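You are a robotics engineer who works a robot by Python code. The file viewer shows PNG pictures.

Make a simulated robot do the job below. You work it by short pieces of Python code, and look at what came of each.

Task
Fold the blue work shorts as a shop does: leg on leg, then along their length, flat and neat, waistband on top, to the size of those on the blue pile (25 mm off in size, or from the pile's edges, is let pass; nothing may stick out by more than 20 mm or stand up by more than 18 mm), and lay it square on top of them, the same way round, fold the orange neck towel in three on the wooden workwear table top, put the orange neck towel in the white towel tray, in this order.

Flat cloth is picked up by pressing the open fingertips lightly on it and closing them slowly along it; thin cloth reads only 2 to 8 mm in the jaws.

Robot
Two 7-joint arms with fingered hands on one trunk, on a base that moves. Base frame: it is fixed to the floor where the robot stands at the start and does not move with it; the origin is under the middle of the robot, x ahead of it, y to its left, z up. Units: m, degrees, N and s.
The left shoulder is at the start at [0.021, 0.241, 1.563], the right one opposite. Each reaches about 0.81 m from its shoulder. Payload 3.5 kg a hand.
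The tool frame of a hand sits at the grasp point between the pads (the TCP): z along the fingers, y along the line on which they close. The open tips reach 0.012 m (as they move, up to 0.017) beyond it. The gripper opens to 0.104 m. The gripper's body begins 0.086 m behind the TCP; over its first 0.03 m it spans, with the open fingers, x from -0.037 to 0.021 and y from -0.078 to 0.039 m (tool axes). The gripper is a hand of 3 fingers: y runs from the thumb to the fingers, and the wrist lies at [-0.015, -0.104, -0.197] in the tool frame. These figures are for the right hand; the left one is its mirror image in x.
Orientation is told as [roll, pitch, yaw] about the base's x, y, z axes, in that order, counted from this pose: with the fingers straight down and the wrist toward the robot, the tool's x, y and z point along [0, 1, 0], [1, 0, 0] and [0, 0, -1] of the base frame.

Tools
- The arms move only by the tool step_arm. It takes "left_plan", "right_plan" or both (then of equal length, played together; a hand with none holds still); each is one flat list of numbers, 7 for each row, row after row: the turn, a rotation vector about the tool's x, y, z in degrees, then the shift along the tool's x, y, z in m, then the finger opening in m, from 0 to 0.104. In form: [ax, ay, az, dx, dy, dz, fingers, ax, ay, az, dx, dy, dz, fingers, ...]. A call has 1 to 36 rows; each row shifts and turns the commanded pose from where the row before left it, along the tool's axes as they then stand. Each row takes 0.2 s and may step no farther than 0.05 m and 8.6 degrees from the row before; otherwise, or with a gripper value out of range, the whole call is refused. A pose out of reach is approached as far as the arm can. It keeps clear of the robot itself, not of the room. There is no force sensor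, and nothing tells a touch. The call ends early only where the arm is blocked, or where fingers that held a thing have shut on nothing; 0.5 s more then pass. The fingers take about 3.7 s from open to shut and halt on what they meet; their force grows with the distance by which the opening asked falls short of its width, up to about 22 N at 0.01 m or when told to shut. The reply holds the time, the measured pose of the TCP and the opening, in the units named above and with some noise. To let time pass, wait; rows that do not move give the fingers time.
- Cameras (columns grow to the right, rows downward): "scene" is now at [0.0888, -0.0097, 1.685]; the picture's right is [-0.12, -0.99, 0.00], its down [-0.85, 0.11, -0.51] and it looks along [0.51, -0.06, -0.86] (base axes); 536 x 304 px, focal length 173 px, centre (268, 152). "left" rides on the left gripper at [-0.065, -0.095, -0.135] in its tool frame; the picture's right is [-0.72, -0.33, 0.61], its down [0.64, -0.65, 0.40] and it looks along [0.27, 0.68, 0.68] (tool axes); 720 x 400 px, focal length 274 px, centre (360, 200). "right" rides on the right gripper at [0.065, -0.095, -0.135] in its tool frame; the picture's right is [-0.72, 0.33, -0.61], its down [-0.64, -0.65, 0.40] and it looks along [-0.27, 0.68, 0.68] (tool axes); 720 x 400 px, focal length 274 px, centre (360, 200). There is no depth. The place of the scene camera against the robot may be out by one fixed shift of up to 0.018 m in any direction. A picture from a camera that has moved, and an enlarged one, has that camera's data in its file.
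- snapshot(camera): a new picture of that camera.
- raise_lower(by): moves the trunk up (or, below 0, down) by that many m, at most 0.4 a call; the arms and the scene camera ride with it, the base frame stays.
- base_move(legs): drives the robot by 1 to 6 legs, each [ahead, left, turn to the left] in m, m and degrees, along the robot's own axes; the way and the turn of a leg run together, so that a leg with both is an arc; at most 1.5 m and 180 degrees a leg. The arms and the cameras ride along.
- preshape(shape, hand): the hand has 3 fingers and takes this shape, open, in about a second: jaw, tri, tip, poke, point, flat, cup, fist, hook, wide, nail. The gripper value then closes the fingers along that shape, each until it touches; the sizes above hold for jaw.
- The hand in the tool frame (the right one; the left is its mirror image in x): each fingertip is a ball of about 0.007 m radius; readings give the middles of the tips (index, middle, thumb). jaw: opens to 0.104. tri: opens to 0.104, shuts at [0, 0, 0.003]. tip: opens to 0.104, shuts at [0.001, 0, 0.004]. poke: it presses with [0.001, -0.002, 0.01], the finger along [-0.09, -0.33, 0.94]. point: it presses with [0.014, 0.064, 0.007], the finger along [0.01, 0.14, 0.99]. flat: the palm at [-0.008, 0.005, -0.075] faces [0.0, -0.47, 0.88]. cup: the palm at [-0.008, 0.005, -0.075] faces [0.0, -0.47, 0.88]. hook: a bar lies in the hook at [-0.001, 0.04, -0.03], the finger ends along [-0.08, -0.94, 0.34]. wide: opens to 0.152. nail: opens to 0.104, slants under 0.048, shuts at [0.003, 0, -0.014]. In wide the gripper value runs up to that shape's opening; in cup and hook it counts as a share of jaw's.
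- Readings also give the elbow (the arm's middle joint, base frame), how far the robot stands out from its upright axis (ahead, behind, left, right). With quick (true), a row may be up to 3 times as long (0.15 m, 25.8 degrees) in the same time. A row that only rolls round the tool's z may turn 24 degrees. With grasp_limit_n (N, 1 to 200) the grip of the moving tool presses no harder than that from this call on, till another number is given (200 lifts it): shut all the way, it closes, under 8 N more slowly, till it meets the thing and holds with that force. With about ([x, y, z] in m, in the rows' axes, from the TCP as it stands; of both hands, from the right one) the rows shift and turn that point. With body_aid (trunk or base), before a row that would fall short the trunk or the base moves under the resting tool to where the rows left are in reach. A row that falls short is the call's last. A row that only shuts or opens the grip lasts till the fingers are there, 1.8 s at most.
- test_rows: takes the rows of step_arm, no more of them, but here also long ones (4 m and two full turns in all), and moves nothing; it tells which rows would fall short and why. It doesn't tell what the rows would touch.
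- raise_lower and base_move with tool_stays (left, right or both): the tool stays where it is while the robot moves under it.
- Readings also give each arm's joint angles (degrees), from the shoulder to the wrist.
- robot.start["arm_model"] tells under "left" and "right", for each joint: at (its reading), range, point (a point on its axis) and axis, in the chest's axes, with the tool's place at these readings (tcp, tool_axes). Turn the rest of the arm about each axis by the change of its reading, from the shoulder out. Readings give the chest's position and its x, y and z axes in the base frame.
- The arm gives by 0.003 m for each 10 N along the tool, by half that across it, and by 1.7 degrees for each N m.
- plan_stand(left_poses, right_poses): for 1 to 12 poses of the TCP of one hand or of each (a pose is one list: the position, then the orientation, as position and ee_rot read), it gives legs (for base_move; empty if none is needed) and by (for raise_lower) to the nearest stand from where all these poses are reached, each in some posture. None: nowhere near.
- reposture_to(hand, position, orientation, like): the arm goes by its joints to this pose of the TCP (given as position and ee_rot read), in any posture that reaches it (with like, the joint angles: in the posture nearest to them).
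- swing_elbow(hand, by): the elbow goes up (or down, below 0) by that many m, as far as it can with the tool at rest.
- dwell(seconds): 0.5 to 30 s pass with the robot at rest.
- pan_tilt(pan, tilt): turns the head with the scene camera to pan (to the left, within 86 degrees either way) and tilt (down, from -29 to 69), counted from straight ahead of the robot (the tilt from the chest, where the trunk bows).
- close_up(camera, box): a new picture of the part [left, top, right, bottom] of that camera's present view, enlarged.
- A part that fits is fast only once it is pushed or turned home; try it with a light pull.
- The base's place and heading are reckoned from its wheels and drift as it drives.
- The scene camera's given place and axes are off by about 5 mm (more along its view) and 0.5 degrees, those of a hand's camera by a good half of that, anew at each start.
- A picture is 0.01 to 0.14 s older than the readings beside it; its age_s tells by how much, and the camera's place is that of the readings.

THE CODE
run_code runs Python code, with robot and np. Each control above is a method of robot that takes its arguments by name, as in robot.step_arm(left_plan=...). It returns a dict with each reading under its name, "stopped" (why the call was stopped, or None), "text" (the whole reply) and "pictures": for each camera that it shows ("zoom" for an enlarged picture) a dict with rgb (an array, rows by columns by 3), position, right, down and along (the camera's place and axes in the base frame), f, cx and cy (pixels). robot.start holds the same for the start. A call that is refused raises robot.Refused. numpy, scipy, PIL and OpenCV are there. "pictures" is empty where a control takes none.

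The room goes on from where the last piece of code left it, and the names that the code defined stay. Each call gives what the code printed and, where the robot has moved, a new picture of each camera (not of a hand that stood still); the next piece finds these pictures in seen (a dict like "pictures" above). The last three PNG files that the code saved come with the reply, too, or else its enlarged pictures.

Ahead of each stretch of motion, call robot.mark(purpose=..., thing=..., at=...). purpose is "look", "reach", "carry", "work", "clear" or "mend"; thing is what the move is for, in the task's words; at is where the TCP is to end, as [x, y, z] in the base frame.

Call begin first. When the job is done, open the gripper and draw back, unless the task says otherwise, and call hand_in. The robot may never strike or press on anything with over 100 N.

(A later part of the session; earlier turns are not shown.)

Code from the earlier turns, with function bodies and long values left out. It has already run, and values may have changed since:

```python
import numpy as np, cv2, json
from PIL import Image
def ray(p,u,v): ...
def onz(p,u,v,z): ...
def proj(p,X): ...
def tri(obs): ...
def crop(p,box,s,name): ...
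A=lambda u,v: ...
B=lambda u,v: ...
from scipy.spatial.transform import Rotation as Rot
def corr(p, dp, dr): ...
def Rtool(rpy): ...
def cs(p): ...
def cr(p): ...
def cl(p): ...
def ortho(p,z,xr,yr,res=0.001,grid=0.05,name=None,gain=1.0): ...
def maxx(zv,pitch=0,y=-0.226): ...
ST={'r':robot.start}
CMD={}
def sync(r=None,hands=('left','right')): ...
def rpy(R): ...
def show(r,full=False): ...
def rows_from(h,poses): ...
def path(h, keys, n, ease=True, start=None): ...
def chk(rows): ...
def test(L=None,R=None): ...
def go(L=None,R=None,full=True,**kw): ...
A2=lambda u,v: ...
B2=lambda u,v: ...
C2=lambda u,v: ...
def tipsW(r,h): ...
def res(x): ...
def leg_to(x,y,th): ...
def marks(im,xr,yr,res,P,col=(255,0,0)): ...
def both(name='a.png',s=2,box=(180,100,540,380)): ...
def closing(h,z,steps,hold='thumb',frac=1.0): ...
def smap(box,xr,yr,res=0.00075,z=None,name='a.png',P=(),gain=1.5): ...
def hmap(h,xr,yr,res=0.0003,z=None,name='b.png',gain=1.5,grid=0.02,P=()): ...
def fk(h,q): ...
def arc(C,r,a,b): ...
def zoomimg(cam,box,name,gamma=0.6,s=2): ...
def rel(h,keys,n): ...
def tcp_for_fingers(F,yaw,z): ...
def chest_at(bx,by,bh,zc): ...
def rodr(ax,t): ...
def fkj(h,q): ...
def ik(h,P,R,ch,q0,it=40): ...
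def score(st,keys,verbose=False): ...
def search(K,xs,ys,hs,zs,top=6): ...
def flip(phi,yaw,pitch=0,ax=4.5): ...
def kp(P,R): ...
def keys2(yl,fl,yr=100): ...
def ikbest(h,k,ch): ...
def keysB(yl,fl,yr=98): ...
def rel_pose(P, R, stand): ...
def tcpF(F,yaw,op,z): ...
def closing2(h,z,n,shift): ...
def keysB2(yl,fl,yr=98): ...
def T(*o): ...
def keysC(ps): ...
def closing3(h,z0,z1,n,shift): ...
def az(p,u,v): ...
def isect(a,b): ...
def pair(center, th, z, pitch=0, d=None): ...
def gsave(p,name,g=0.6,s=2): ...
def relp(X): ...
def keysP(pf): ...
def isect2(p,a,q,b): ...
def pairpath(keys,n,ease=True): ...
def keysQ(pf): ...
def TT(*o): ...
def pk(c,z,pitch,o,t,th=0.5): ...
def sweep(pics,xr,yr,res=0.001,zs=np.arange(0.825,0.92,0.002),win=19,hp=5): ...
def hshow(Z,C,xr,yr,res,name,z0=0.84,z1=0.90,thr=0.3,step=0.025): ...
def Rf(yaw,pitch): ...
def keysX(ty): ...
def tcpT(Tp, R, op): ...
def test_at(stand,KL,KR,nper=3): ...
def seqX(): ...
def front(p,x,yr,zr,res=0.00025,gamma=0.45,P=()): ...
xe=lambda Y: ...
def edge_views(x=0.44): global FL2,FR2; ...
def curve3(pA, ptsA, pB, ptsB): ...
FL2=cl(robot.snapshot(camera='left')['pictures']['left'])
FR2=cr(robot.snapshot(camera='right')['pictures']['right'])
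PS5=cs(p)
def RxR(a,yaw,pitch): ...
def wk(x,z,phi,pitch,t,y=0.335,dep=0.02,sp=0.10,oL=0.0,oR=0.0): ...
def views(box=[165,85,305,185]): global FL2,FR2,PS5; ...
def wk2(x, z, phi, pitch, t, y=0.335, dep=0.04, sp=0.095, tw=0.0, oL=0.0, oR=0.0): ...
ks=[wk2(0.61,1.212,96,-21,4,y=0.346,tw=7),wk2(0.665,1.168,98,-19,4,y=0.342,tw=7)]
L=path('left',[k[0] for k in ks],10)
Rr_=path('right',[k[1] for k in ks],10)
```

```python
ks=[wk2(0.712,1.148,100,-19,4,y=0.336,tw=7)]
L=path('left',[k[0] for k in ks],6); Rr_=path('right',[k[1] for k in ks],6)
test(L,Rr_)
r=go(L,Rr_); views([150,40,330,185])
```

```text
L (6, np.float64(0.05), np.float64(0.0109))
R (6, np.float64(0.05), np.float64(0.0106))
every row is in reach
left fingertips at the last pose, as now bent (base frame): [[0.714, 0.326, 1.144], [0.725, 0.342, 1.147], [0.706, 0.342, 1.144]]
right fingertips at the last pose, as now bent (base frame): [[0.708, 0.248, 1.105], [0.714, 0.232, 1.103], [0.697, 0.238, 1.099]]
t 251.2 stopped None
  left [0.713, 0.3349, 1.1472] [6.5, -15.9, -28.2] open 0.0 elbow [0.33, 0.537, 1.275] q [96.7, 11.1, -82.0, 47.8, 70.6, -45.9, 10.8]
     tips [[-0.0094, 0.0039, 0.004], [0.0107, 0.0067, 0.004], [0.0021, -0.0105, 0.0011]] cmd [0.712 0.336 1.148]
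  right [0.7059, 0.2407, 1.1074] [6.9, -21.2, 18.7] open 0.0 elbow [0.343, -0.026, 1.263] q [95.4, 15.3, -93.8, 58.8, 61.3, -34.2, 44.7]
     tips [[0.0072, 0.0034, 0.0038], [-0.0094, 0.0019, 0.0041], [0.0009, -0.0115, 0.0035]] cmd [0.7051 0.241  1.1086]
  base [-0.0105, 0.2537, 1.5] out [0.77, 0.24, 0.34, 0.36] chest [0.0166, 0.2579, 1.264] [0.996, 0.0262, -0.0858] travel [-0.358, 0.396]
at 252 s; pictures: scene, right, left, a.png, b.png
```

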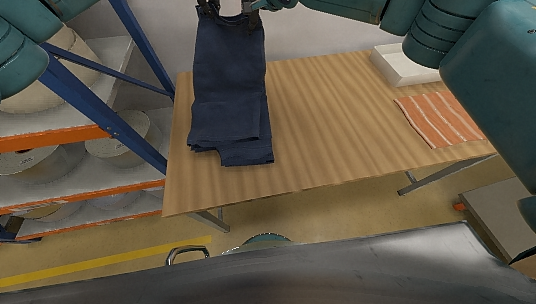

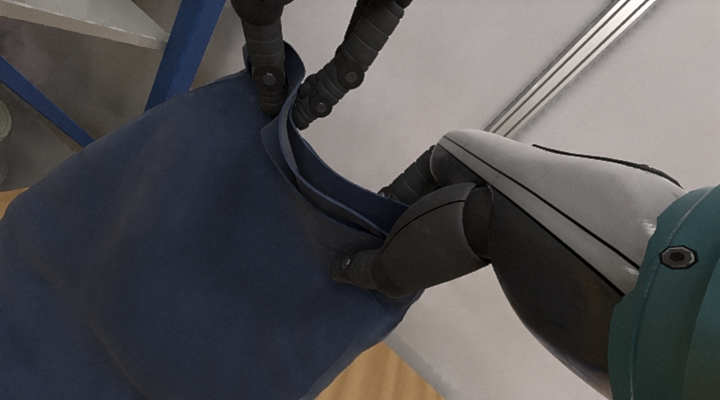

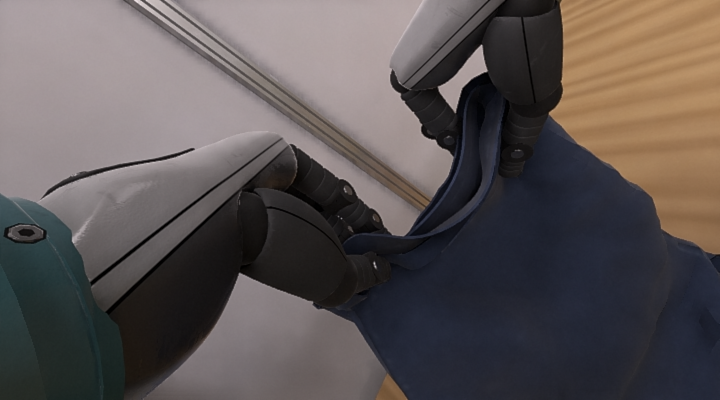

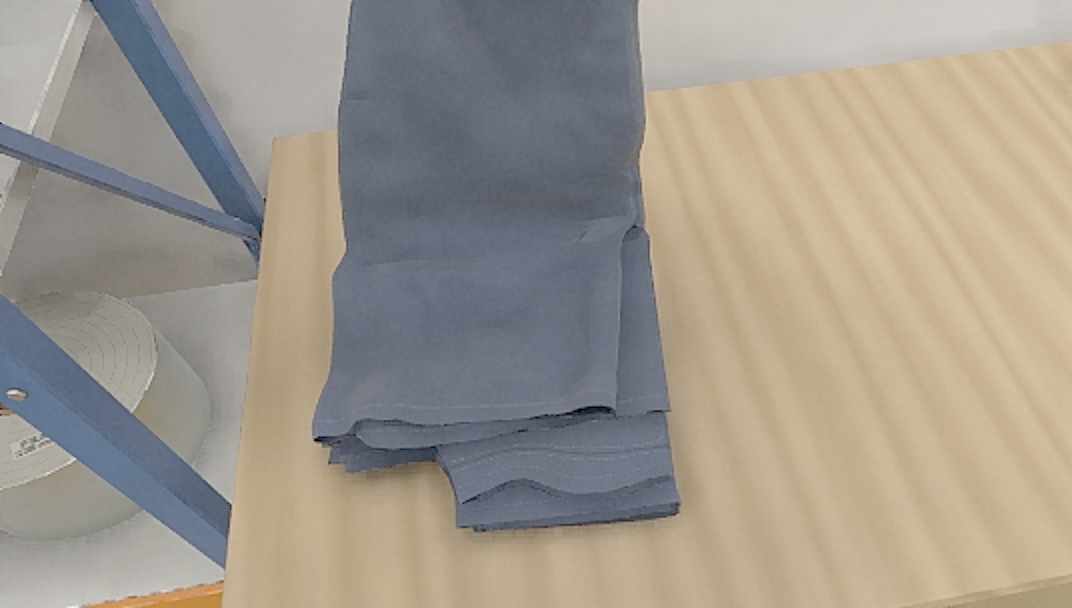

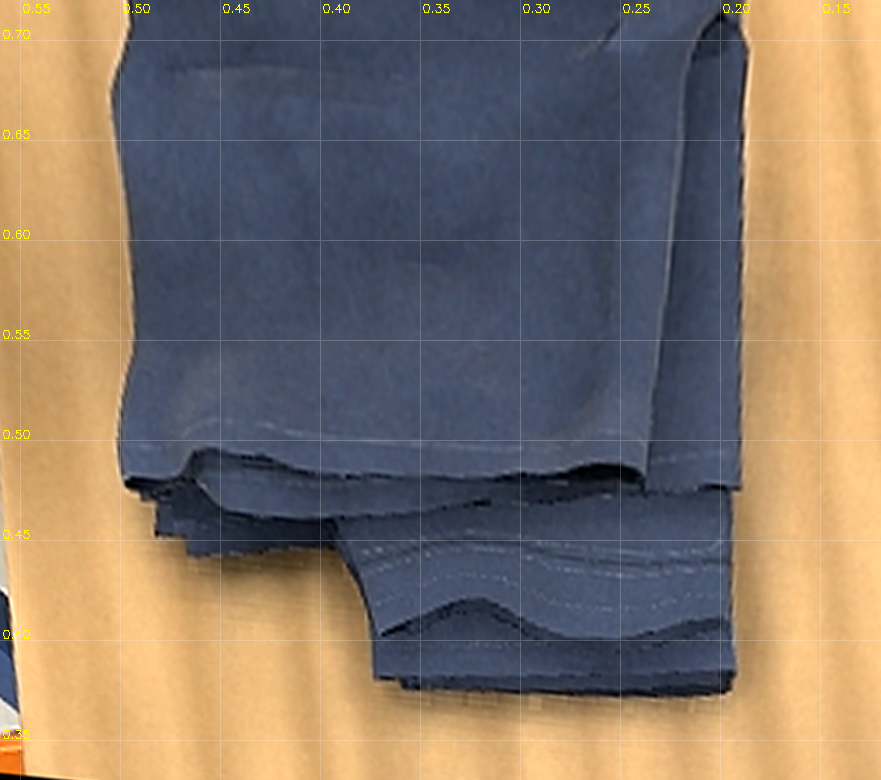

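```python
ks=[wk2(0.724,1.152,100,-19,4,y=0.322,tw=7)]
L=path('left',[k[0] for k in ks],4); Rr_=path('right',[k[1] for k in ks],4)
test(L,Rr_)
r=go(L,Rr_); views([150,40,330,185])
```

```text
L (4, np.float64(0.0), np.float64(0.0058))
R (4, np.float64(0.0), np.float64(0.0058))
every row is in reach
left fingertips at the last pose, as now bent (base frame): [[0.725, 0.311, 1.148], [0.737, 0.328, 1.151], [0.718, 0.328, 1.148]]
right fingertips at the last pose, as now bent (base frame): [[0.72, 0.234, 1.109], [0.725, 0.218, 1.107], [0.709, 0.224, 1.103]]
t 252.8 stopped None
  left [0.7254, 0.3207, 1.1515] [6.5, -15.9, -28.1] open 0.0 elbow [0.333, 0.502, 1.279] q [97.1, 4.5, -80.1, 36.6, 73.4, -45.2, 4.3]
     tips [[-0.0094, 0.0039, 0.004], [0.0107, 0.0067, 0.004], [0.0021, -0.0105, 0.0011]] cmd [0.724 0.322 1.152]
  right [0.7181, 0.2263, 1.1113] [6.9, -21.2, 18.6] open 0.0 elbow [0.343, -0.025, 1.263] q [95.3, 15.0, -92.7, 54.5, 66.6, -33.1, 37.6]
     tips [[0.0072, 0.0034, 0.0038], [-0.0094, 0.0019, 0.0041], [0.0009, -0.0115, 0.0035]] cmd [0.7171 0.227  1.1126]
  base [-0.0105, 0.2537, 1.5] out [0.78, 0.24, 0.3, 0.36] chest [0.0166, 0.2578, 1.264] [0.996, 0.0262, -0.0857] travel [-0.358, 0.396]
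at 253 s; pictures: scene, right, left, a.png, b.png
```

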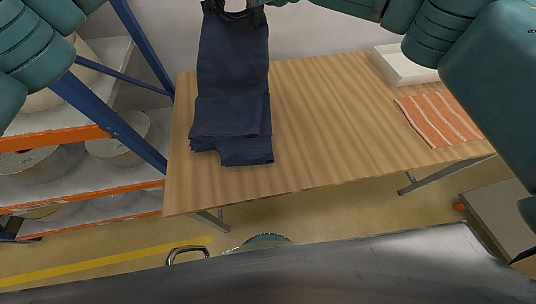

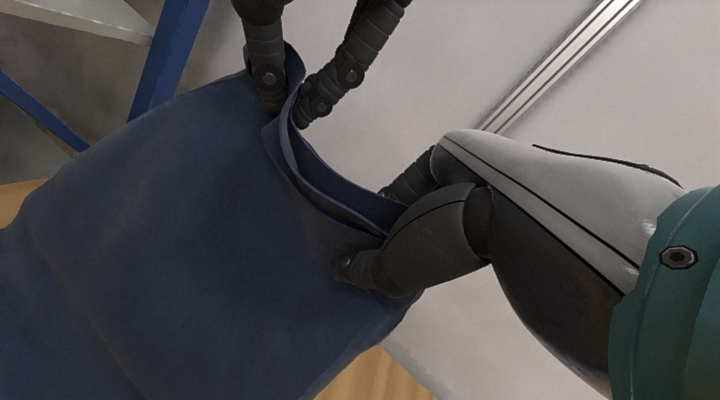

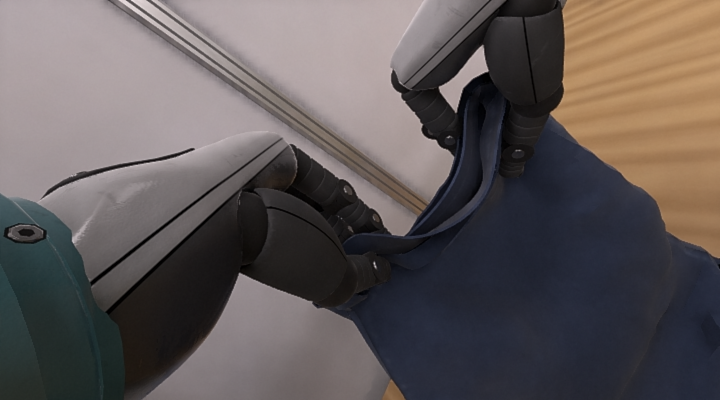

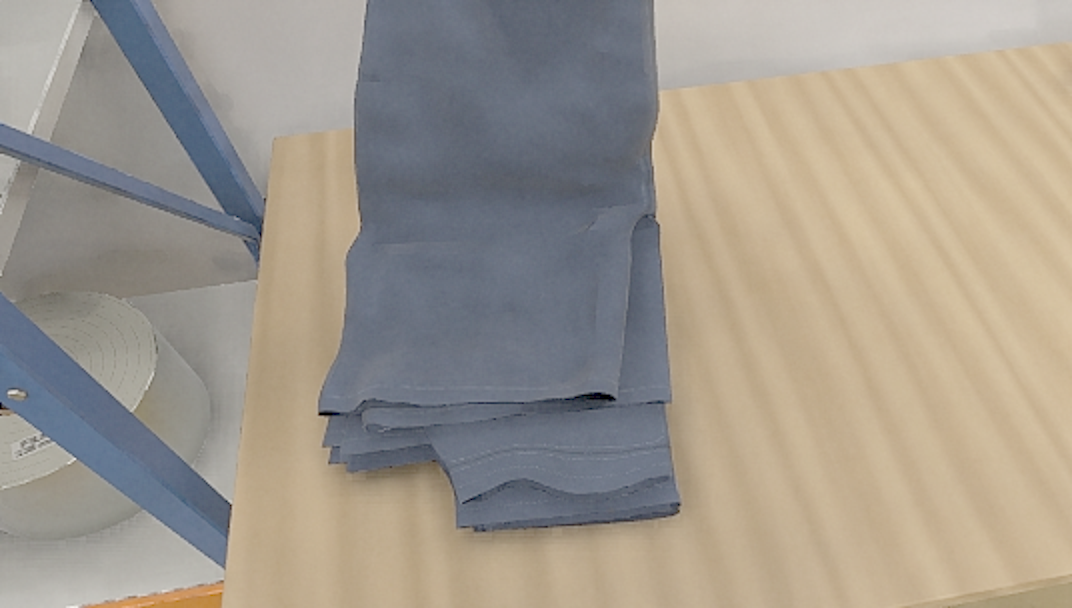

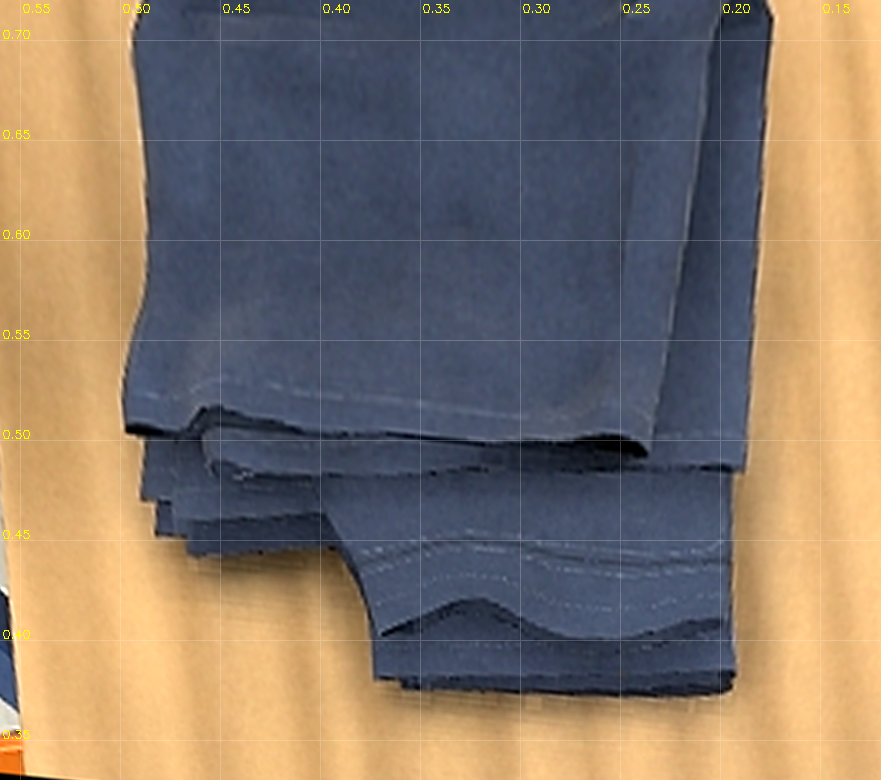

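```python
robot.mark(purpose='work',thing='blue work shorts',at=[0.44,0.285,0.875])
ks=[wk2(0.675,1.122,88,-22,3,y=0.332,tw=7),wk2(0.60,1.062,68,-31,4.5,y=0.336,tw=6,dep=0.038,sp=0.096),wk2(0.53,0.995,48,-41,4.5,y=0.336,tw=6,dep=0.036,sp=0.097),wk2(0.475,0.935,30,-50,4,y=0.336,tw=5,dep=0.034,sp=0.098),wk2(0.447,0.90,15,-54,2.5,y=0.336,tw=5,dep=0.033,sp=0.098)]
L=path('left',[k[0] for k in ks],25); Rr_=path('right',[k[1] for k in ks],25)
test(L,Rr_)
```

```text
L (25, np.float64(2.28), np.float64(0.0211))
R (25, np.float64(2.09), np.float64(0.0183))
every row is in reach
left fingertips at the last pose, as now bent (base frame): [[0.45, 0.325, 0.901], [0.459, 0.343, 0.904], [0.445, 0.339, 0.891]]
right fingertips at the last pose, as now bent (base frame): [[0.481, 0.245, 0.89], [0.488, 0.23, 0.889], [0.476, 0.236, 0.878]]
at 253 s; pictures: scene
```

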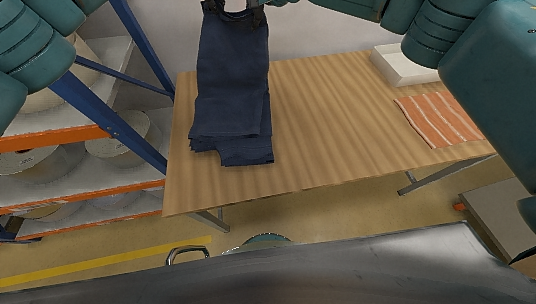

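```python
r=go(L,Rr_); views([165,85,305,185])
Image.fromarray(ortho(PS5,0.865,(0.33,0.74),(0.12,0.56),0.0005,0.05,None,1.8)).save('b.png')
Image.fromarray(np.vstack([front(FL2,0.43,(0.15,0.41),(0.82,0.94),0.0003),front(FR2,0.43,(0.15,0.41),(0.82,0.94),0.0003)])).save('c.png')
```

```text
t 258.8 stopped None
  left [0.4483, 0.3352, 0.8998] [1.8, -53.4, -21.5] open 0.0 elbow [0.151, 0.665, 1.041] q [33.8, 38.0, -84.7, 104.7, -69.8, -54.3, 111.0]
     tips [[-0.0089, 0.0045, 0.0044], [0.0122, 0.0086, 0.0051], [0.0036, -0.0093, 0.0019]] cmd [0.447 0.336 0.9  ]
  right [0.4795, 0.2376, 0.8903] [2.0, -54.3, 25.4] open 0.0 elbow [0.182, -0.112, 1.027] q [33.7, 31.5, -80.0, 94.8, -74.6, -45.5, 117.7]
     tips [[0.0072, 0.0034, 0.0038], [-0.0105, 0.0023, 0.0049], [0.0009, -0.0115, 0.0035]] cmd [0.4789 0.238  0.8915]
  base [-0.0105, 0.2537, 1.5] out [0.52, 0.24, 0.47, 0.44] chest [0.0165, 0.2577, 1.2645] [0.996, 0.0263, -0.0854] travel [-0.358, 0.396]
at 259 s; pictures: scene, right, left, a.png, b.png, c.png
```

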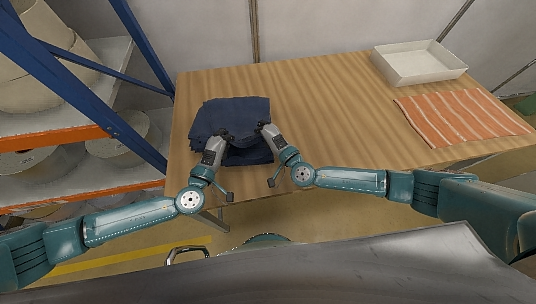

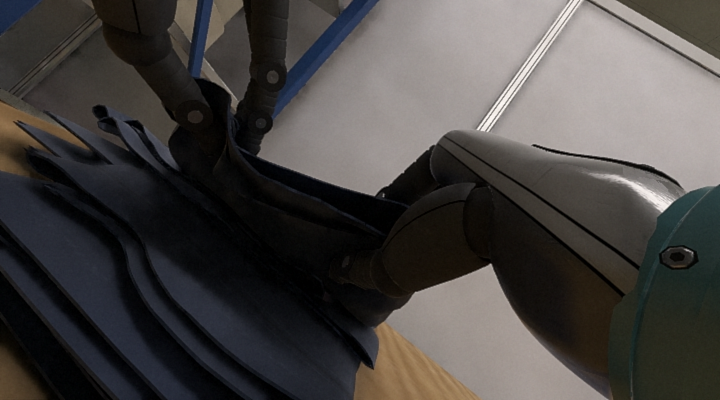

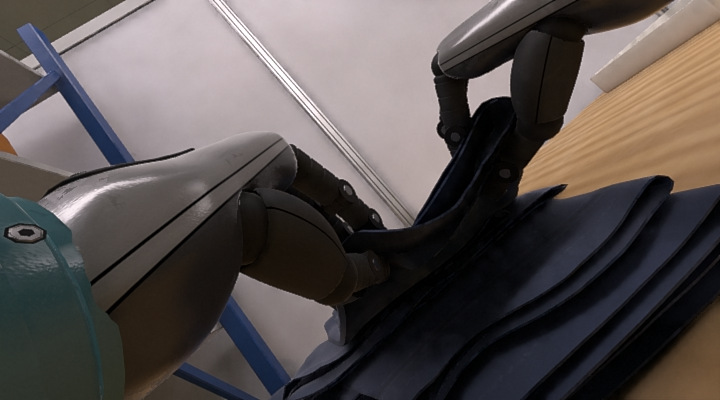

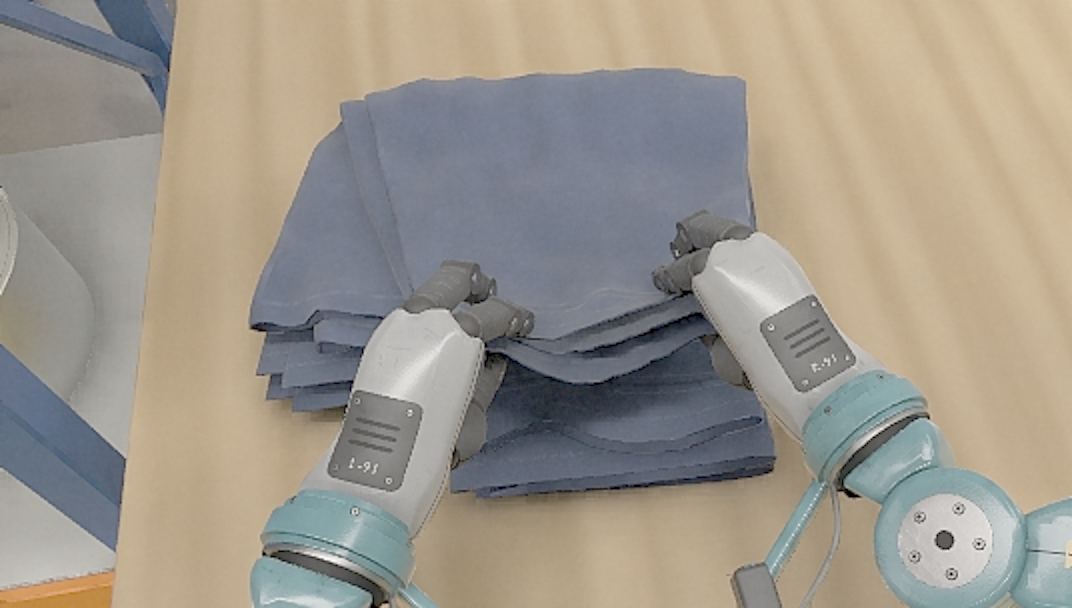

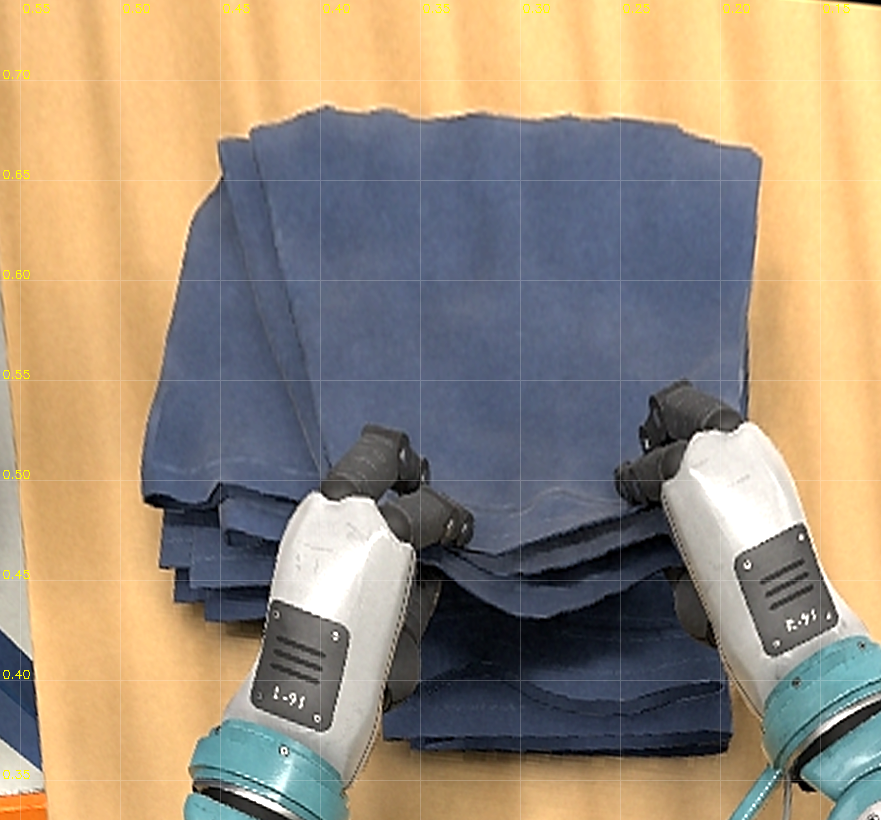

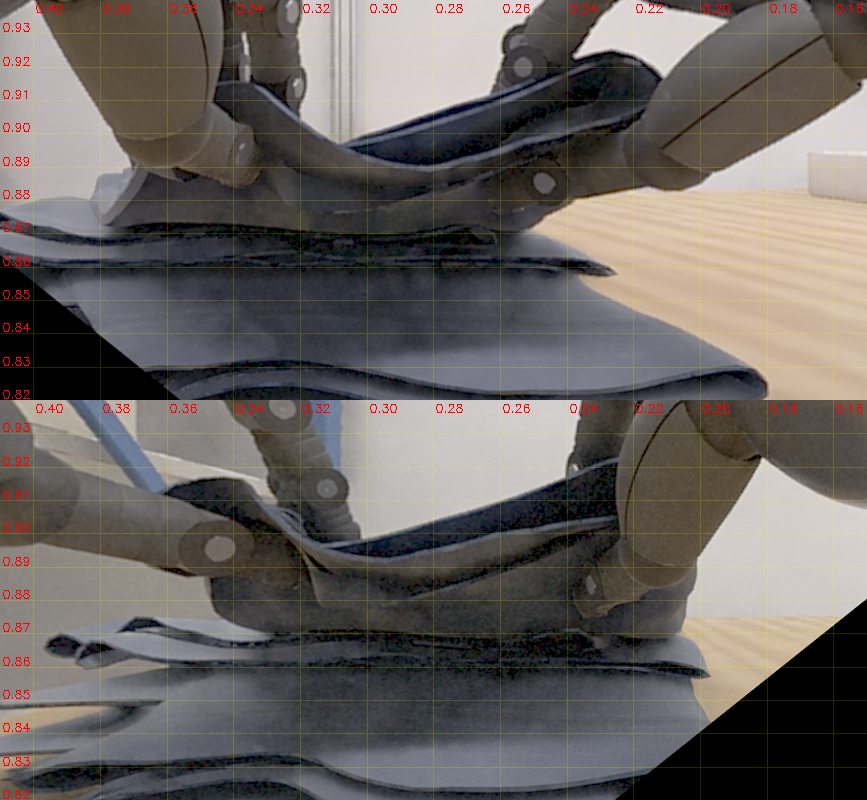

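```python
RLc=CMD['left'][1]; RRc=CMD['right'][1]
def thumb_now(h): return tipsW(ST['r'],h)[2]
oL=CMD['left'][0]-thumb_now('left'); oR=CMD['right'][0]-thumb_now('right'); print(oL,oR)
L=path('left',[(np.array([0.443,0.337,0.865])+oL,None,0,3),(np.array([0.44,0.335,0.8455])+oL,None,0,3),(np.array([0.412,0.337,0.846])+oL,None,0,5)],13)
Rr_=path('right',[(np.array([0.464,0.236,0.866])+oR,None,0,3),(np.array([0.462,0.236,0.847])+oR,None,0,3),(np.array([0.442,0.237,0.847])+oR,None,0,5)],13)
print([round(float(np.linalg.norm(a[0]-b[0])),3) for a,b in zip(L,Rr_)])
test(L,Rr_)
r=go(L,Rr_); views([165,85,305,185])
Image.fromarray(ortho(PS5,0.865,(0.33,0.74),(0.12,0.56),0.0005,0.05,None,1.8)).save('b.png')
Image.fromarray(np.vstack([front(FL2,0.405,(0.15,0.41),(0.80,0.92),0.0003),front(FR2,0.405,(0.15,0.41),(0.80,0.92),0.0003)])).save('c.png')
```

```text
[ 0.00118439 -0.00411009  0.00873105] [0.00333285 0.00114814 0.01252075]
[0.102, 0.101, 0.1, 0.099, 0.098, 0.097, 0.097, 0.097, 0.098, 0.098, 0.099, 0.1, 0.1]
L (13, np.float64(0.0), np.float64(0.0087))
R (13, np.float64(0.0), np.float64(0.0089))
every row is in reach
left fingertips at the last pose, as now bent (base frame): [[0.417, 0.322, 0.856], [0.426, 0.341, 0.859], [0.412, 0.337, 0.846]]
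right fingertips at the last pose, as now bent (base frame): [[0.448, 0.246, 0.859], [0.456, 0.231, 0.858], [0.442, 0.237, 0.846]]
t 261.7 stopped None
  left [0.4146, 0.3321, 0.8551] [1.8, -53.4, -21.5] open 0.0 elbow [0.135, 0.654, 1.025] q [29.2, 35.6, -88.1, 98.4, -78.4, -58.2, 117.6]
     tips [[-0.0089, 0.0045, 0.0044], [0.0122, 0.0086, 0.0051], [0.0036, -0.0093, 0.0019]] cmd [0.4132 0.3329 0.8547]
  right [0.4461, 0.2378, 0.8582] [2.0, -54.2, 25.5] open 0.0 elbow [0.165, -0.109, 1.016] q [30.0, 30.7, -83.0, 92.2, -81.2, -49.6, 122.1]
     tips [[0.0072, 0.0034, 0.0038], [-0.0105, 0.0023, 0.0049], [0.0009, -0.0115, 0.0035]] cmd [0.4453 0.2381 0.8595]
  base [-0.0105, 0.2537, 1.5] out [0.48, 0.24, 0.46, 0.44] chest [0.0164, 0.2577, 1.2645] [0.996, 0.0262, -0.0853] travel [-0.358, 0.396]
at 262 s; pictures: scene, right, left, a.png, b.png, c.png
```

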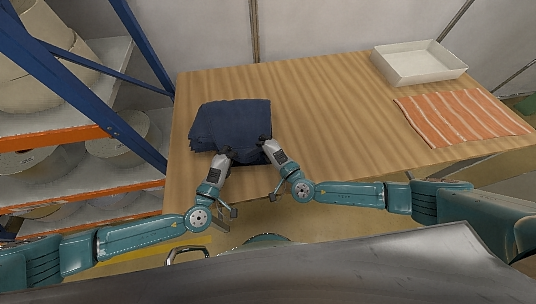

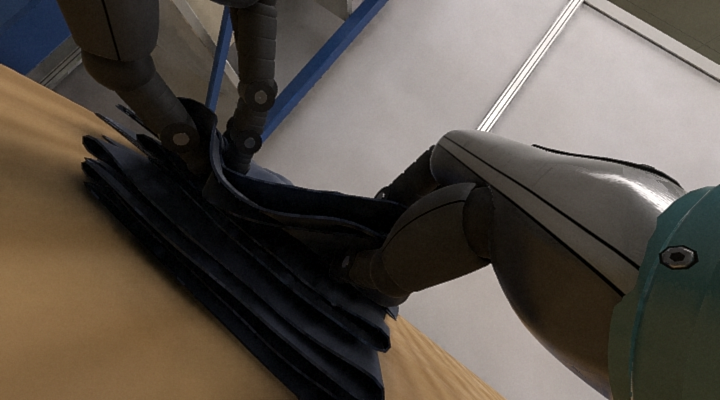

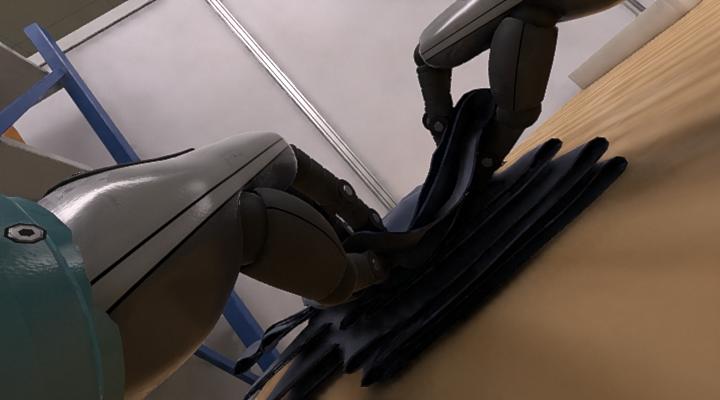

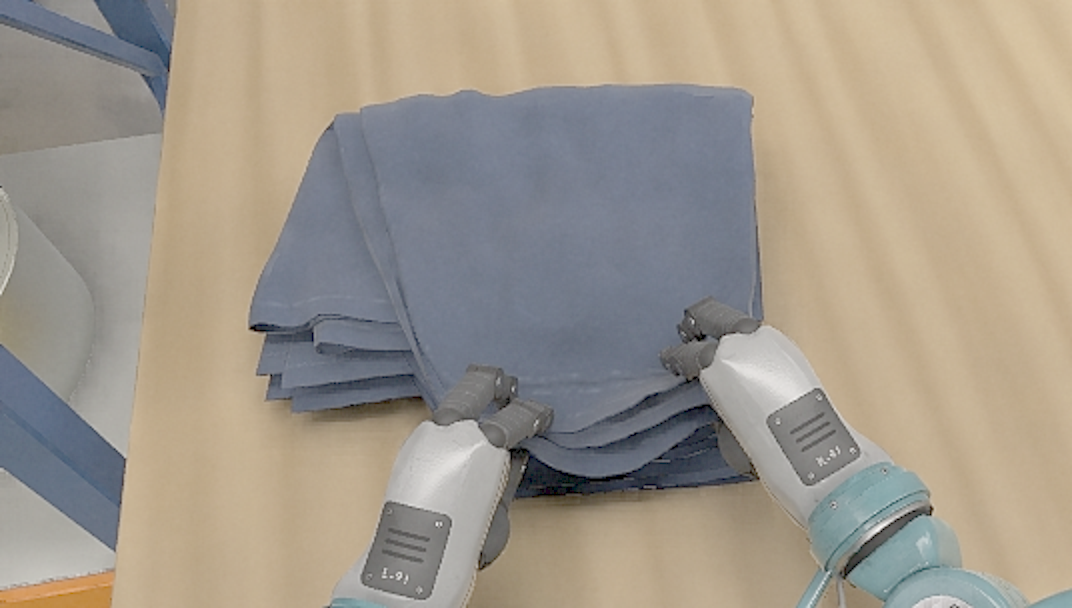

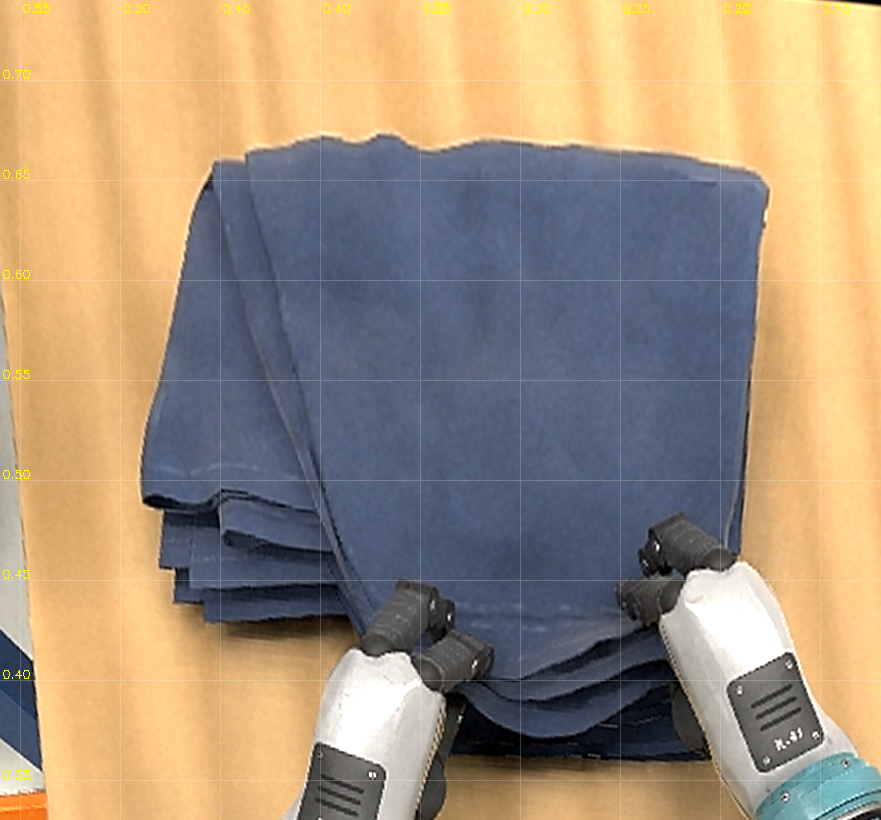

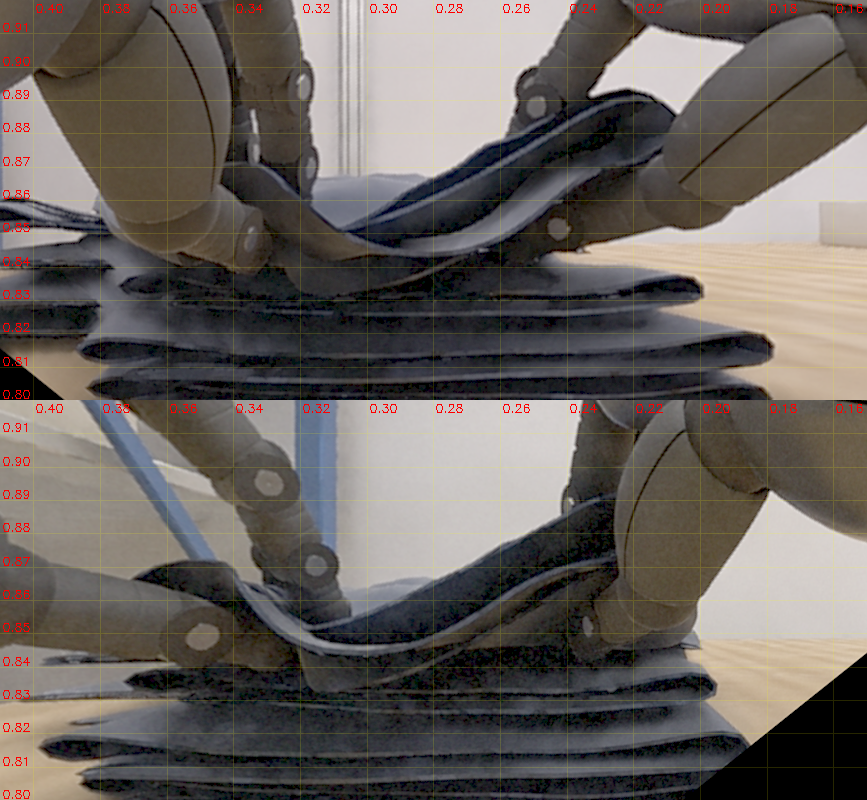

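```python
robot.mark(purpose='clear',thing='blue work shorts',at=[0.37,0.28,0.88])
TL=thumb_now('left'); TR=thumb_now('right')
def rel_rows(h,T0,R,back):
    P0=CMD[h][0]; out=[]
    for i in range(1,8):
        o=0.036*i/7; f=i/7
        out.append(((1-f)*P0+f*tcpT(T0+[0,0,0.002],R,0.036),R,o))
    st=list(out[-1]); 
    return out+path(h,[(tcpT(T0+[-back,0,0.003],R,0.045),R,0.045)],8,start=st)
L=rel_rows('left',TL,RLc,0.055); Rr_=rel_rows('right',TR,RRc,0.082)
test(L,Rr_)
r=go(L,Rr_); views([165,85,305,185])
Image.fromarray(ortho(PS5,0.865,(0.33,0.74),(0.12,0.56),0.0005,0.05,None,1.8)).save('b.png')
Image.fromarray(np.vstack([front(FL2,0.40,(0.15,0.50),(0.80,0.91),0.0003),front(FR2,0.40,(0.15,0.50),(0.80,0.91),0.0003)])).save('c.png')
```

```text
L (15, np.float64(0.0), np.float64(0.0085))
R (15, np.float64(0.0), np.float64(0.0129))
every row is in reach
left fingertips at the last pose, as now bent (base frame): [[0.375, 0.32, 0.878], [0.385, 0.339, 0.88], [0.37, 0.335, 0.868]]
right fingertips at the last pose, as now bent (base frame): [[0.377, 0.251, 0.875], [0.385, 0.236, 0.875], [0.371, 0.242, 0.863]]
t 265.2 stopped None
  left [0.3727, 0.3302, 0.8757] [1.8, -53.4, -21.5] open 0.0432 elbow [0.117, 0.668, 1.027] q [26.0, 38.9, -89.6, 108.0, -78.4, -62.2, 111.1]
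     tips [[-0.0056, 0.0295, 0.0033], [0.0116, 0.0292, 0.004], [0.0001, -0.0301, 0.0038]] cmd [0.3717 0.3311 0.8759]
  right [0.3751, 0.2427, 0.8749] [2.0, -54.3, 25.4] open 0.0432 elbow [0.132, -0.125, 1.011] q [23.1, 34.1, -85.1, 104.6, -81.6, -55.7, 112.5]
     tips [[0.0061, 0.0291, 0.0044], [-0.0111, 0.0292, 0.0035], [0.0002, -0.0301, 0.0025]] cmd [0.374  0.2434 0.8764]
  base [-0.0105, 0.2537, 1.5] out [0.42, 0.24, 0.47, 0.45] chest [0.0164, 0.2577, 1.2641] [0.996, 0.0263, -0.0855] travel [-0.358, 0.396]
at 265 s; pictures: scene, right, left, a.png, b.png, c.png
```

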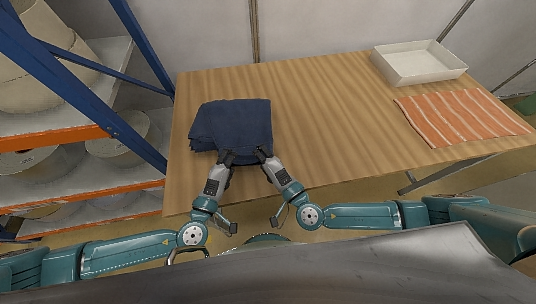

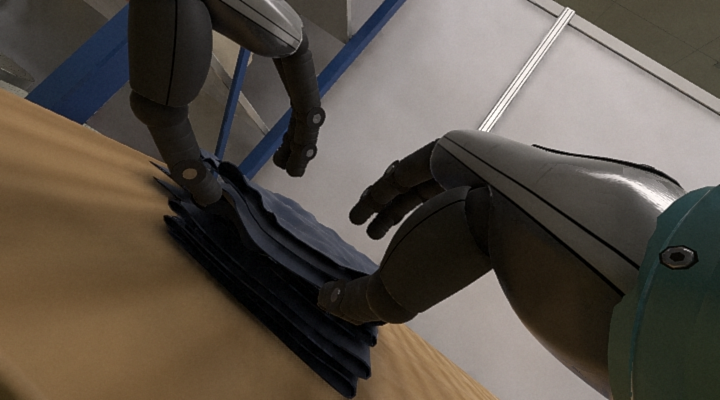

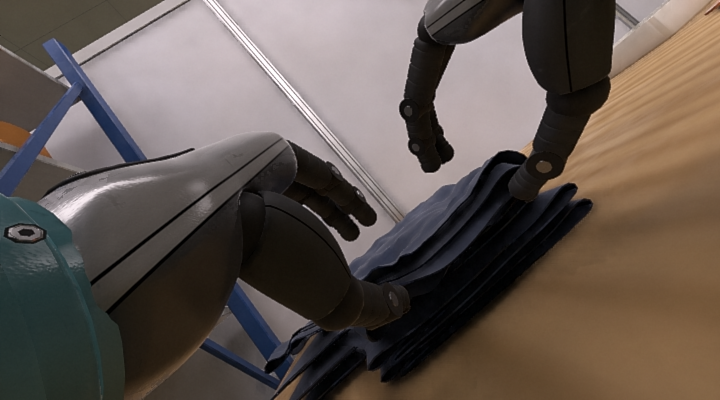

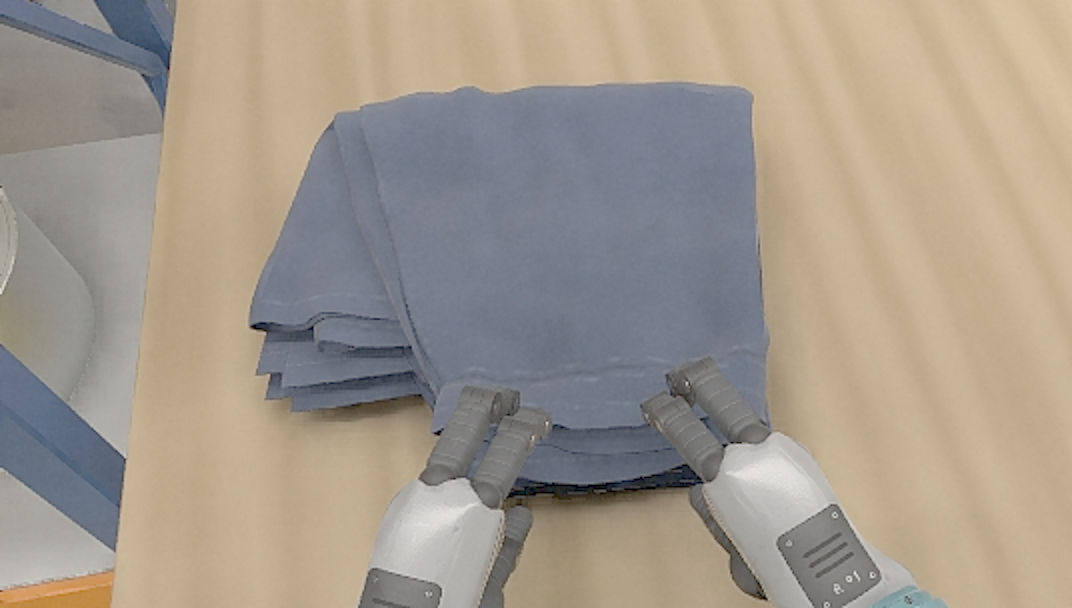

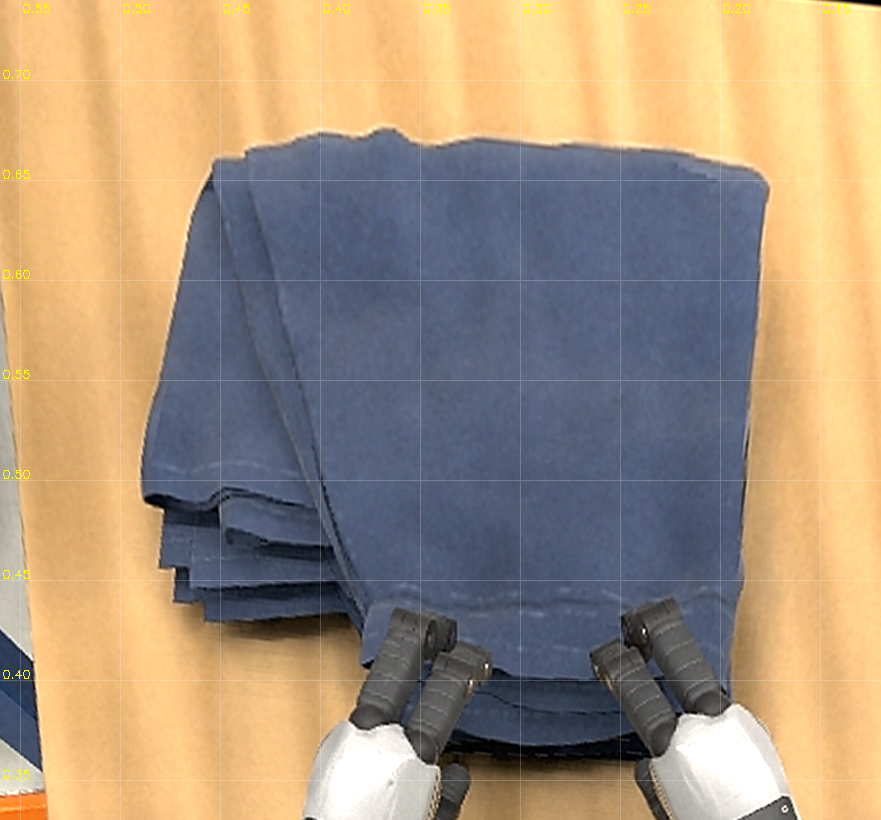

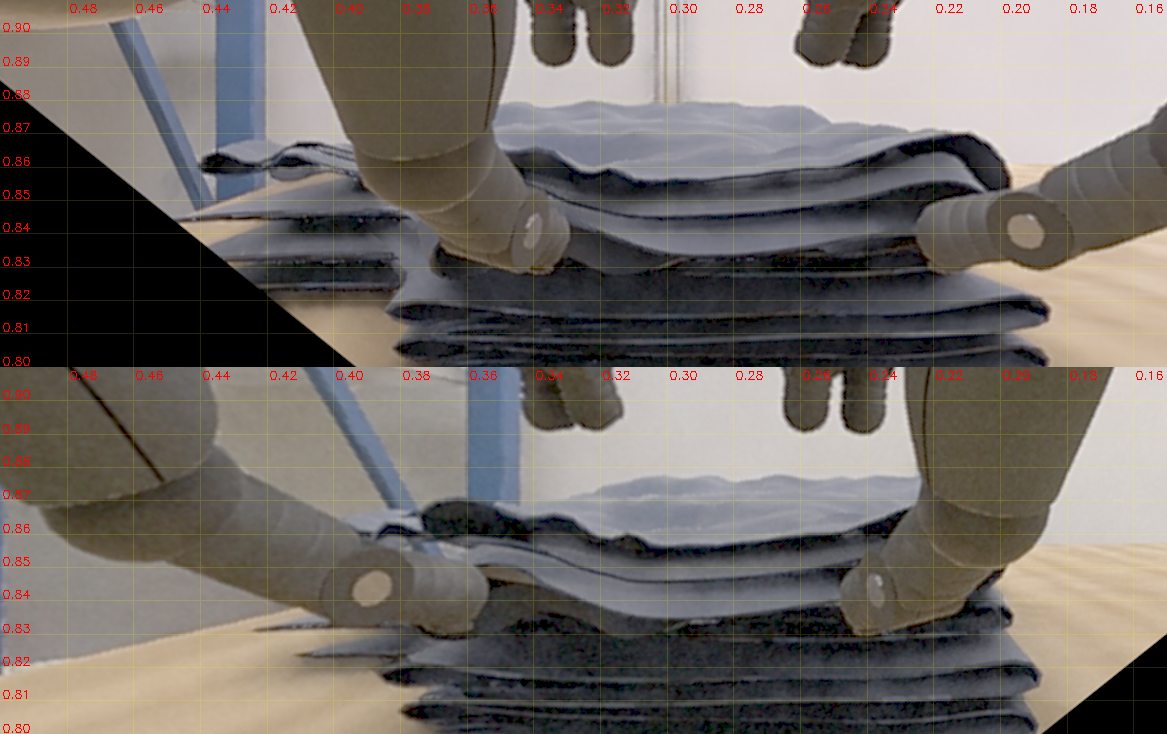

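```python
ZL=cl(zoomimg('left',[350,130,610,390],'b.png',0.35)); ZR=cr(zoomimg('right',[140,140,400,400],'c.png',0.35)); ZS=cs(zoomimg('scene',[210,135,285,178],'a.png',0.35))
```

```text
at 265 s; pictures: b.png, c.png, a.png
```

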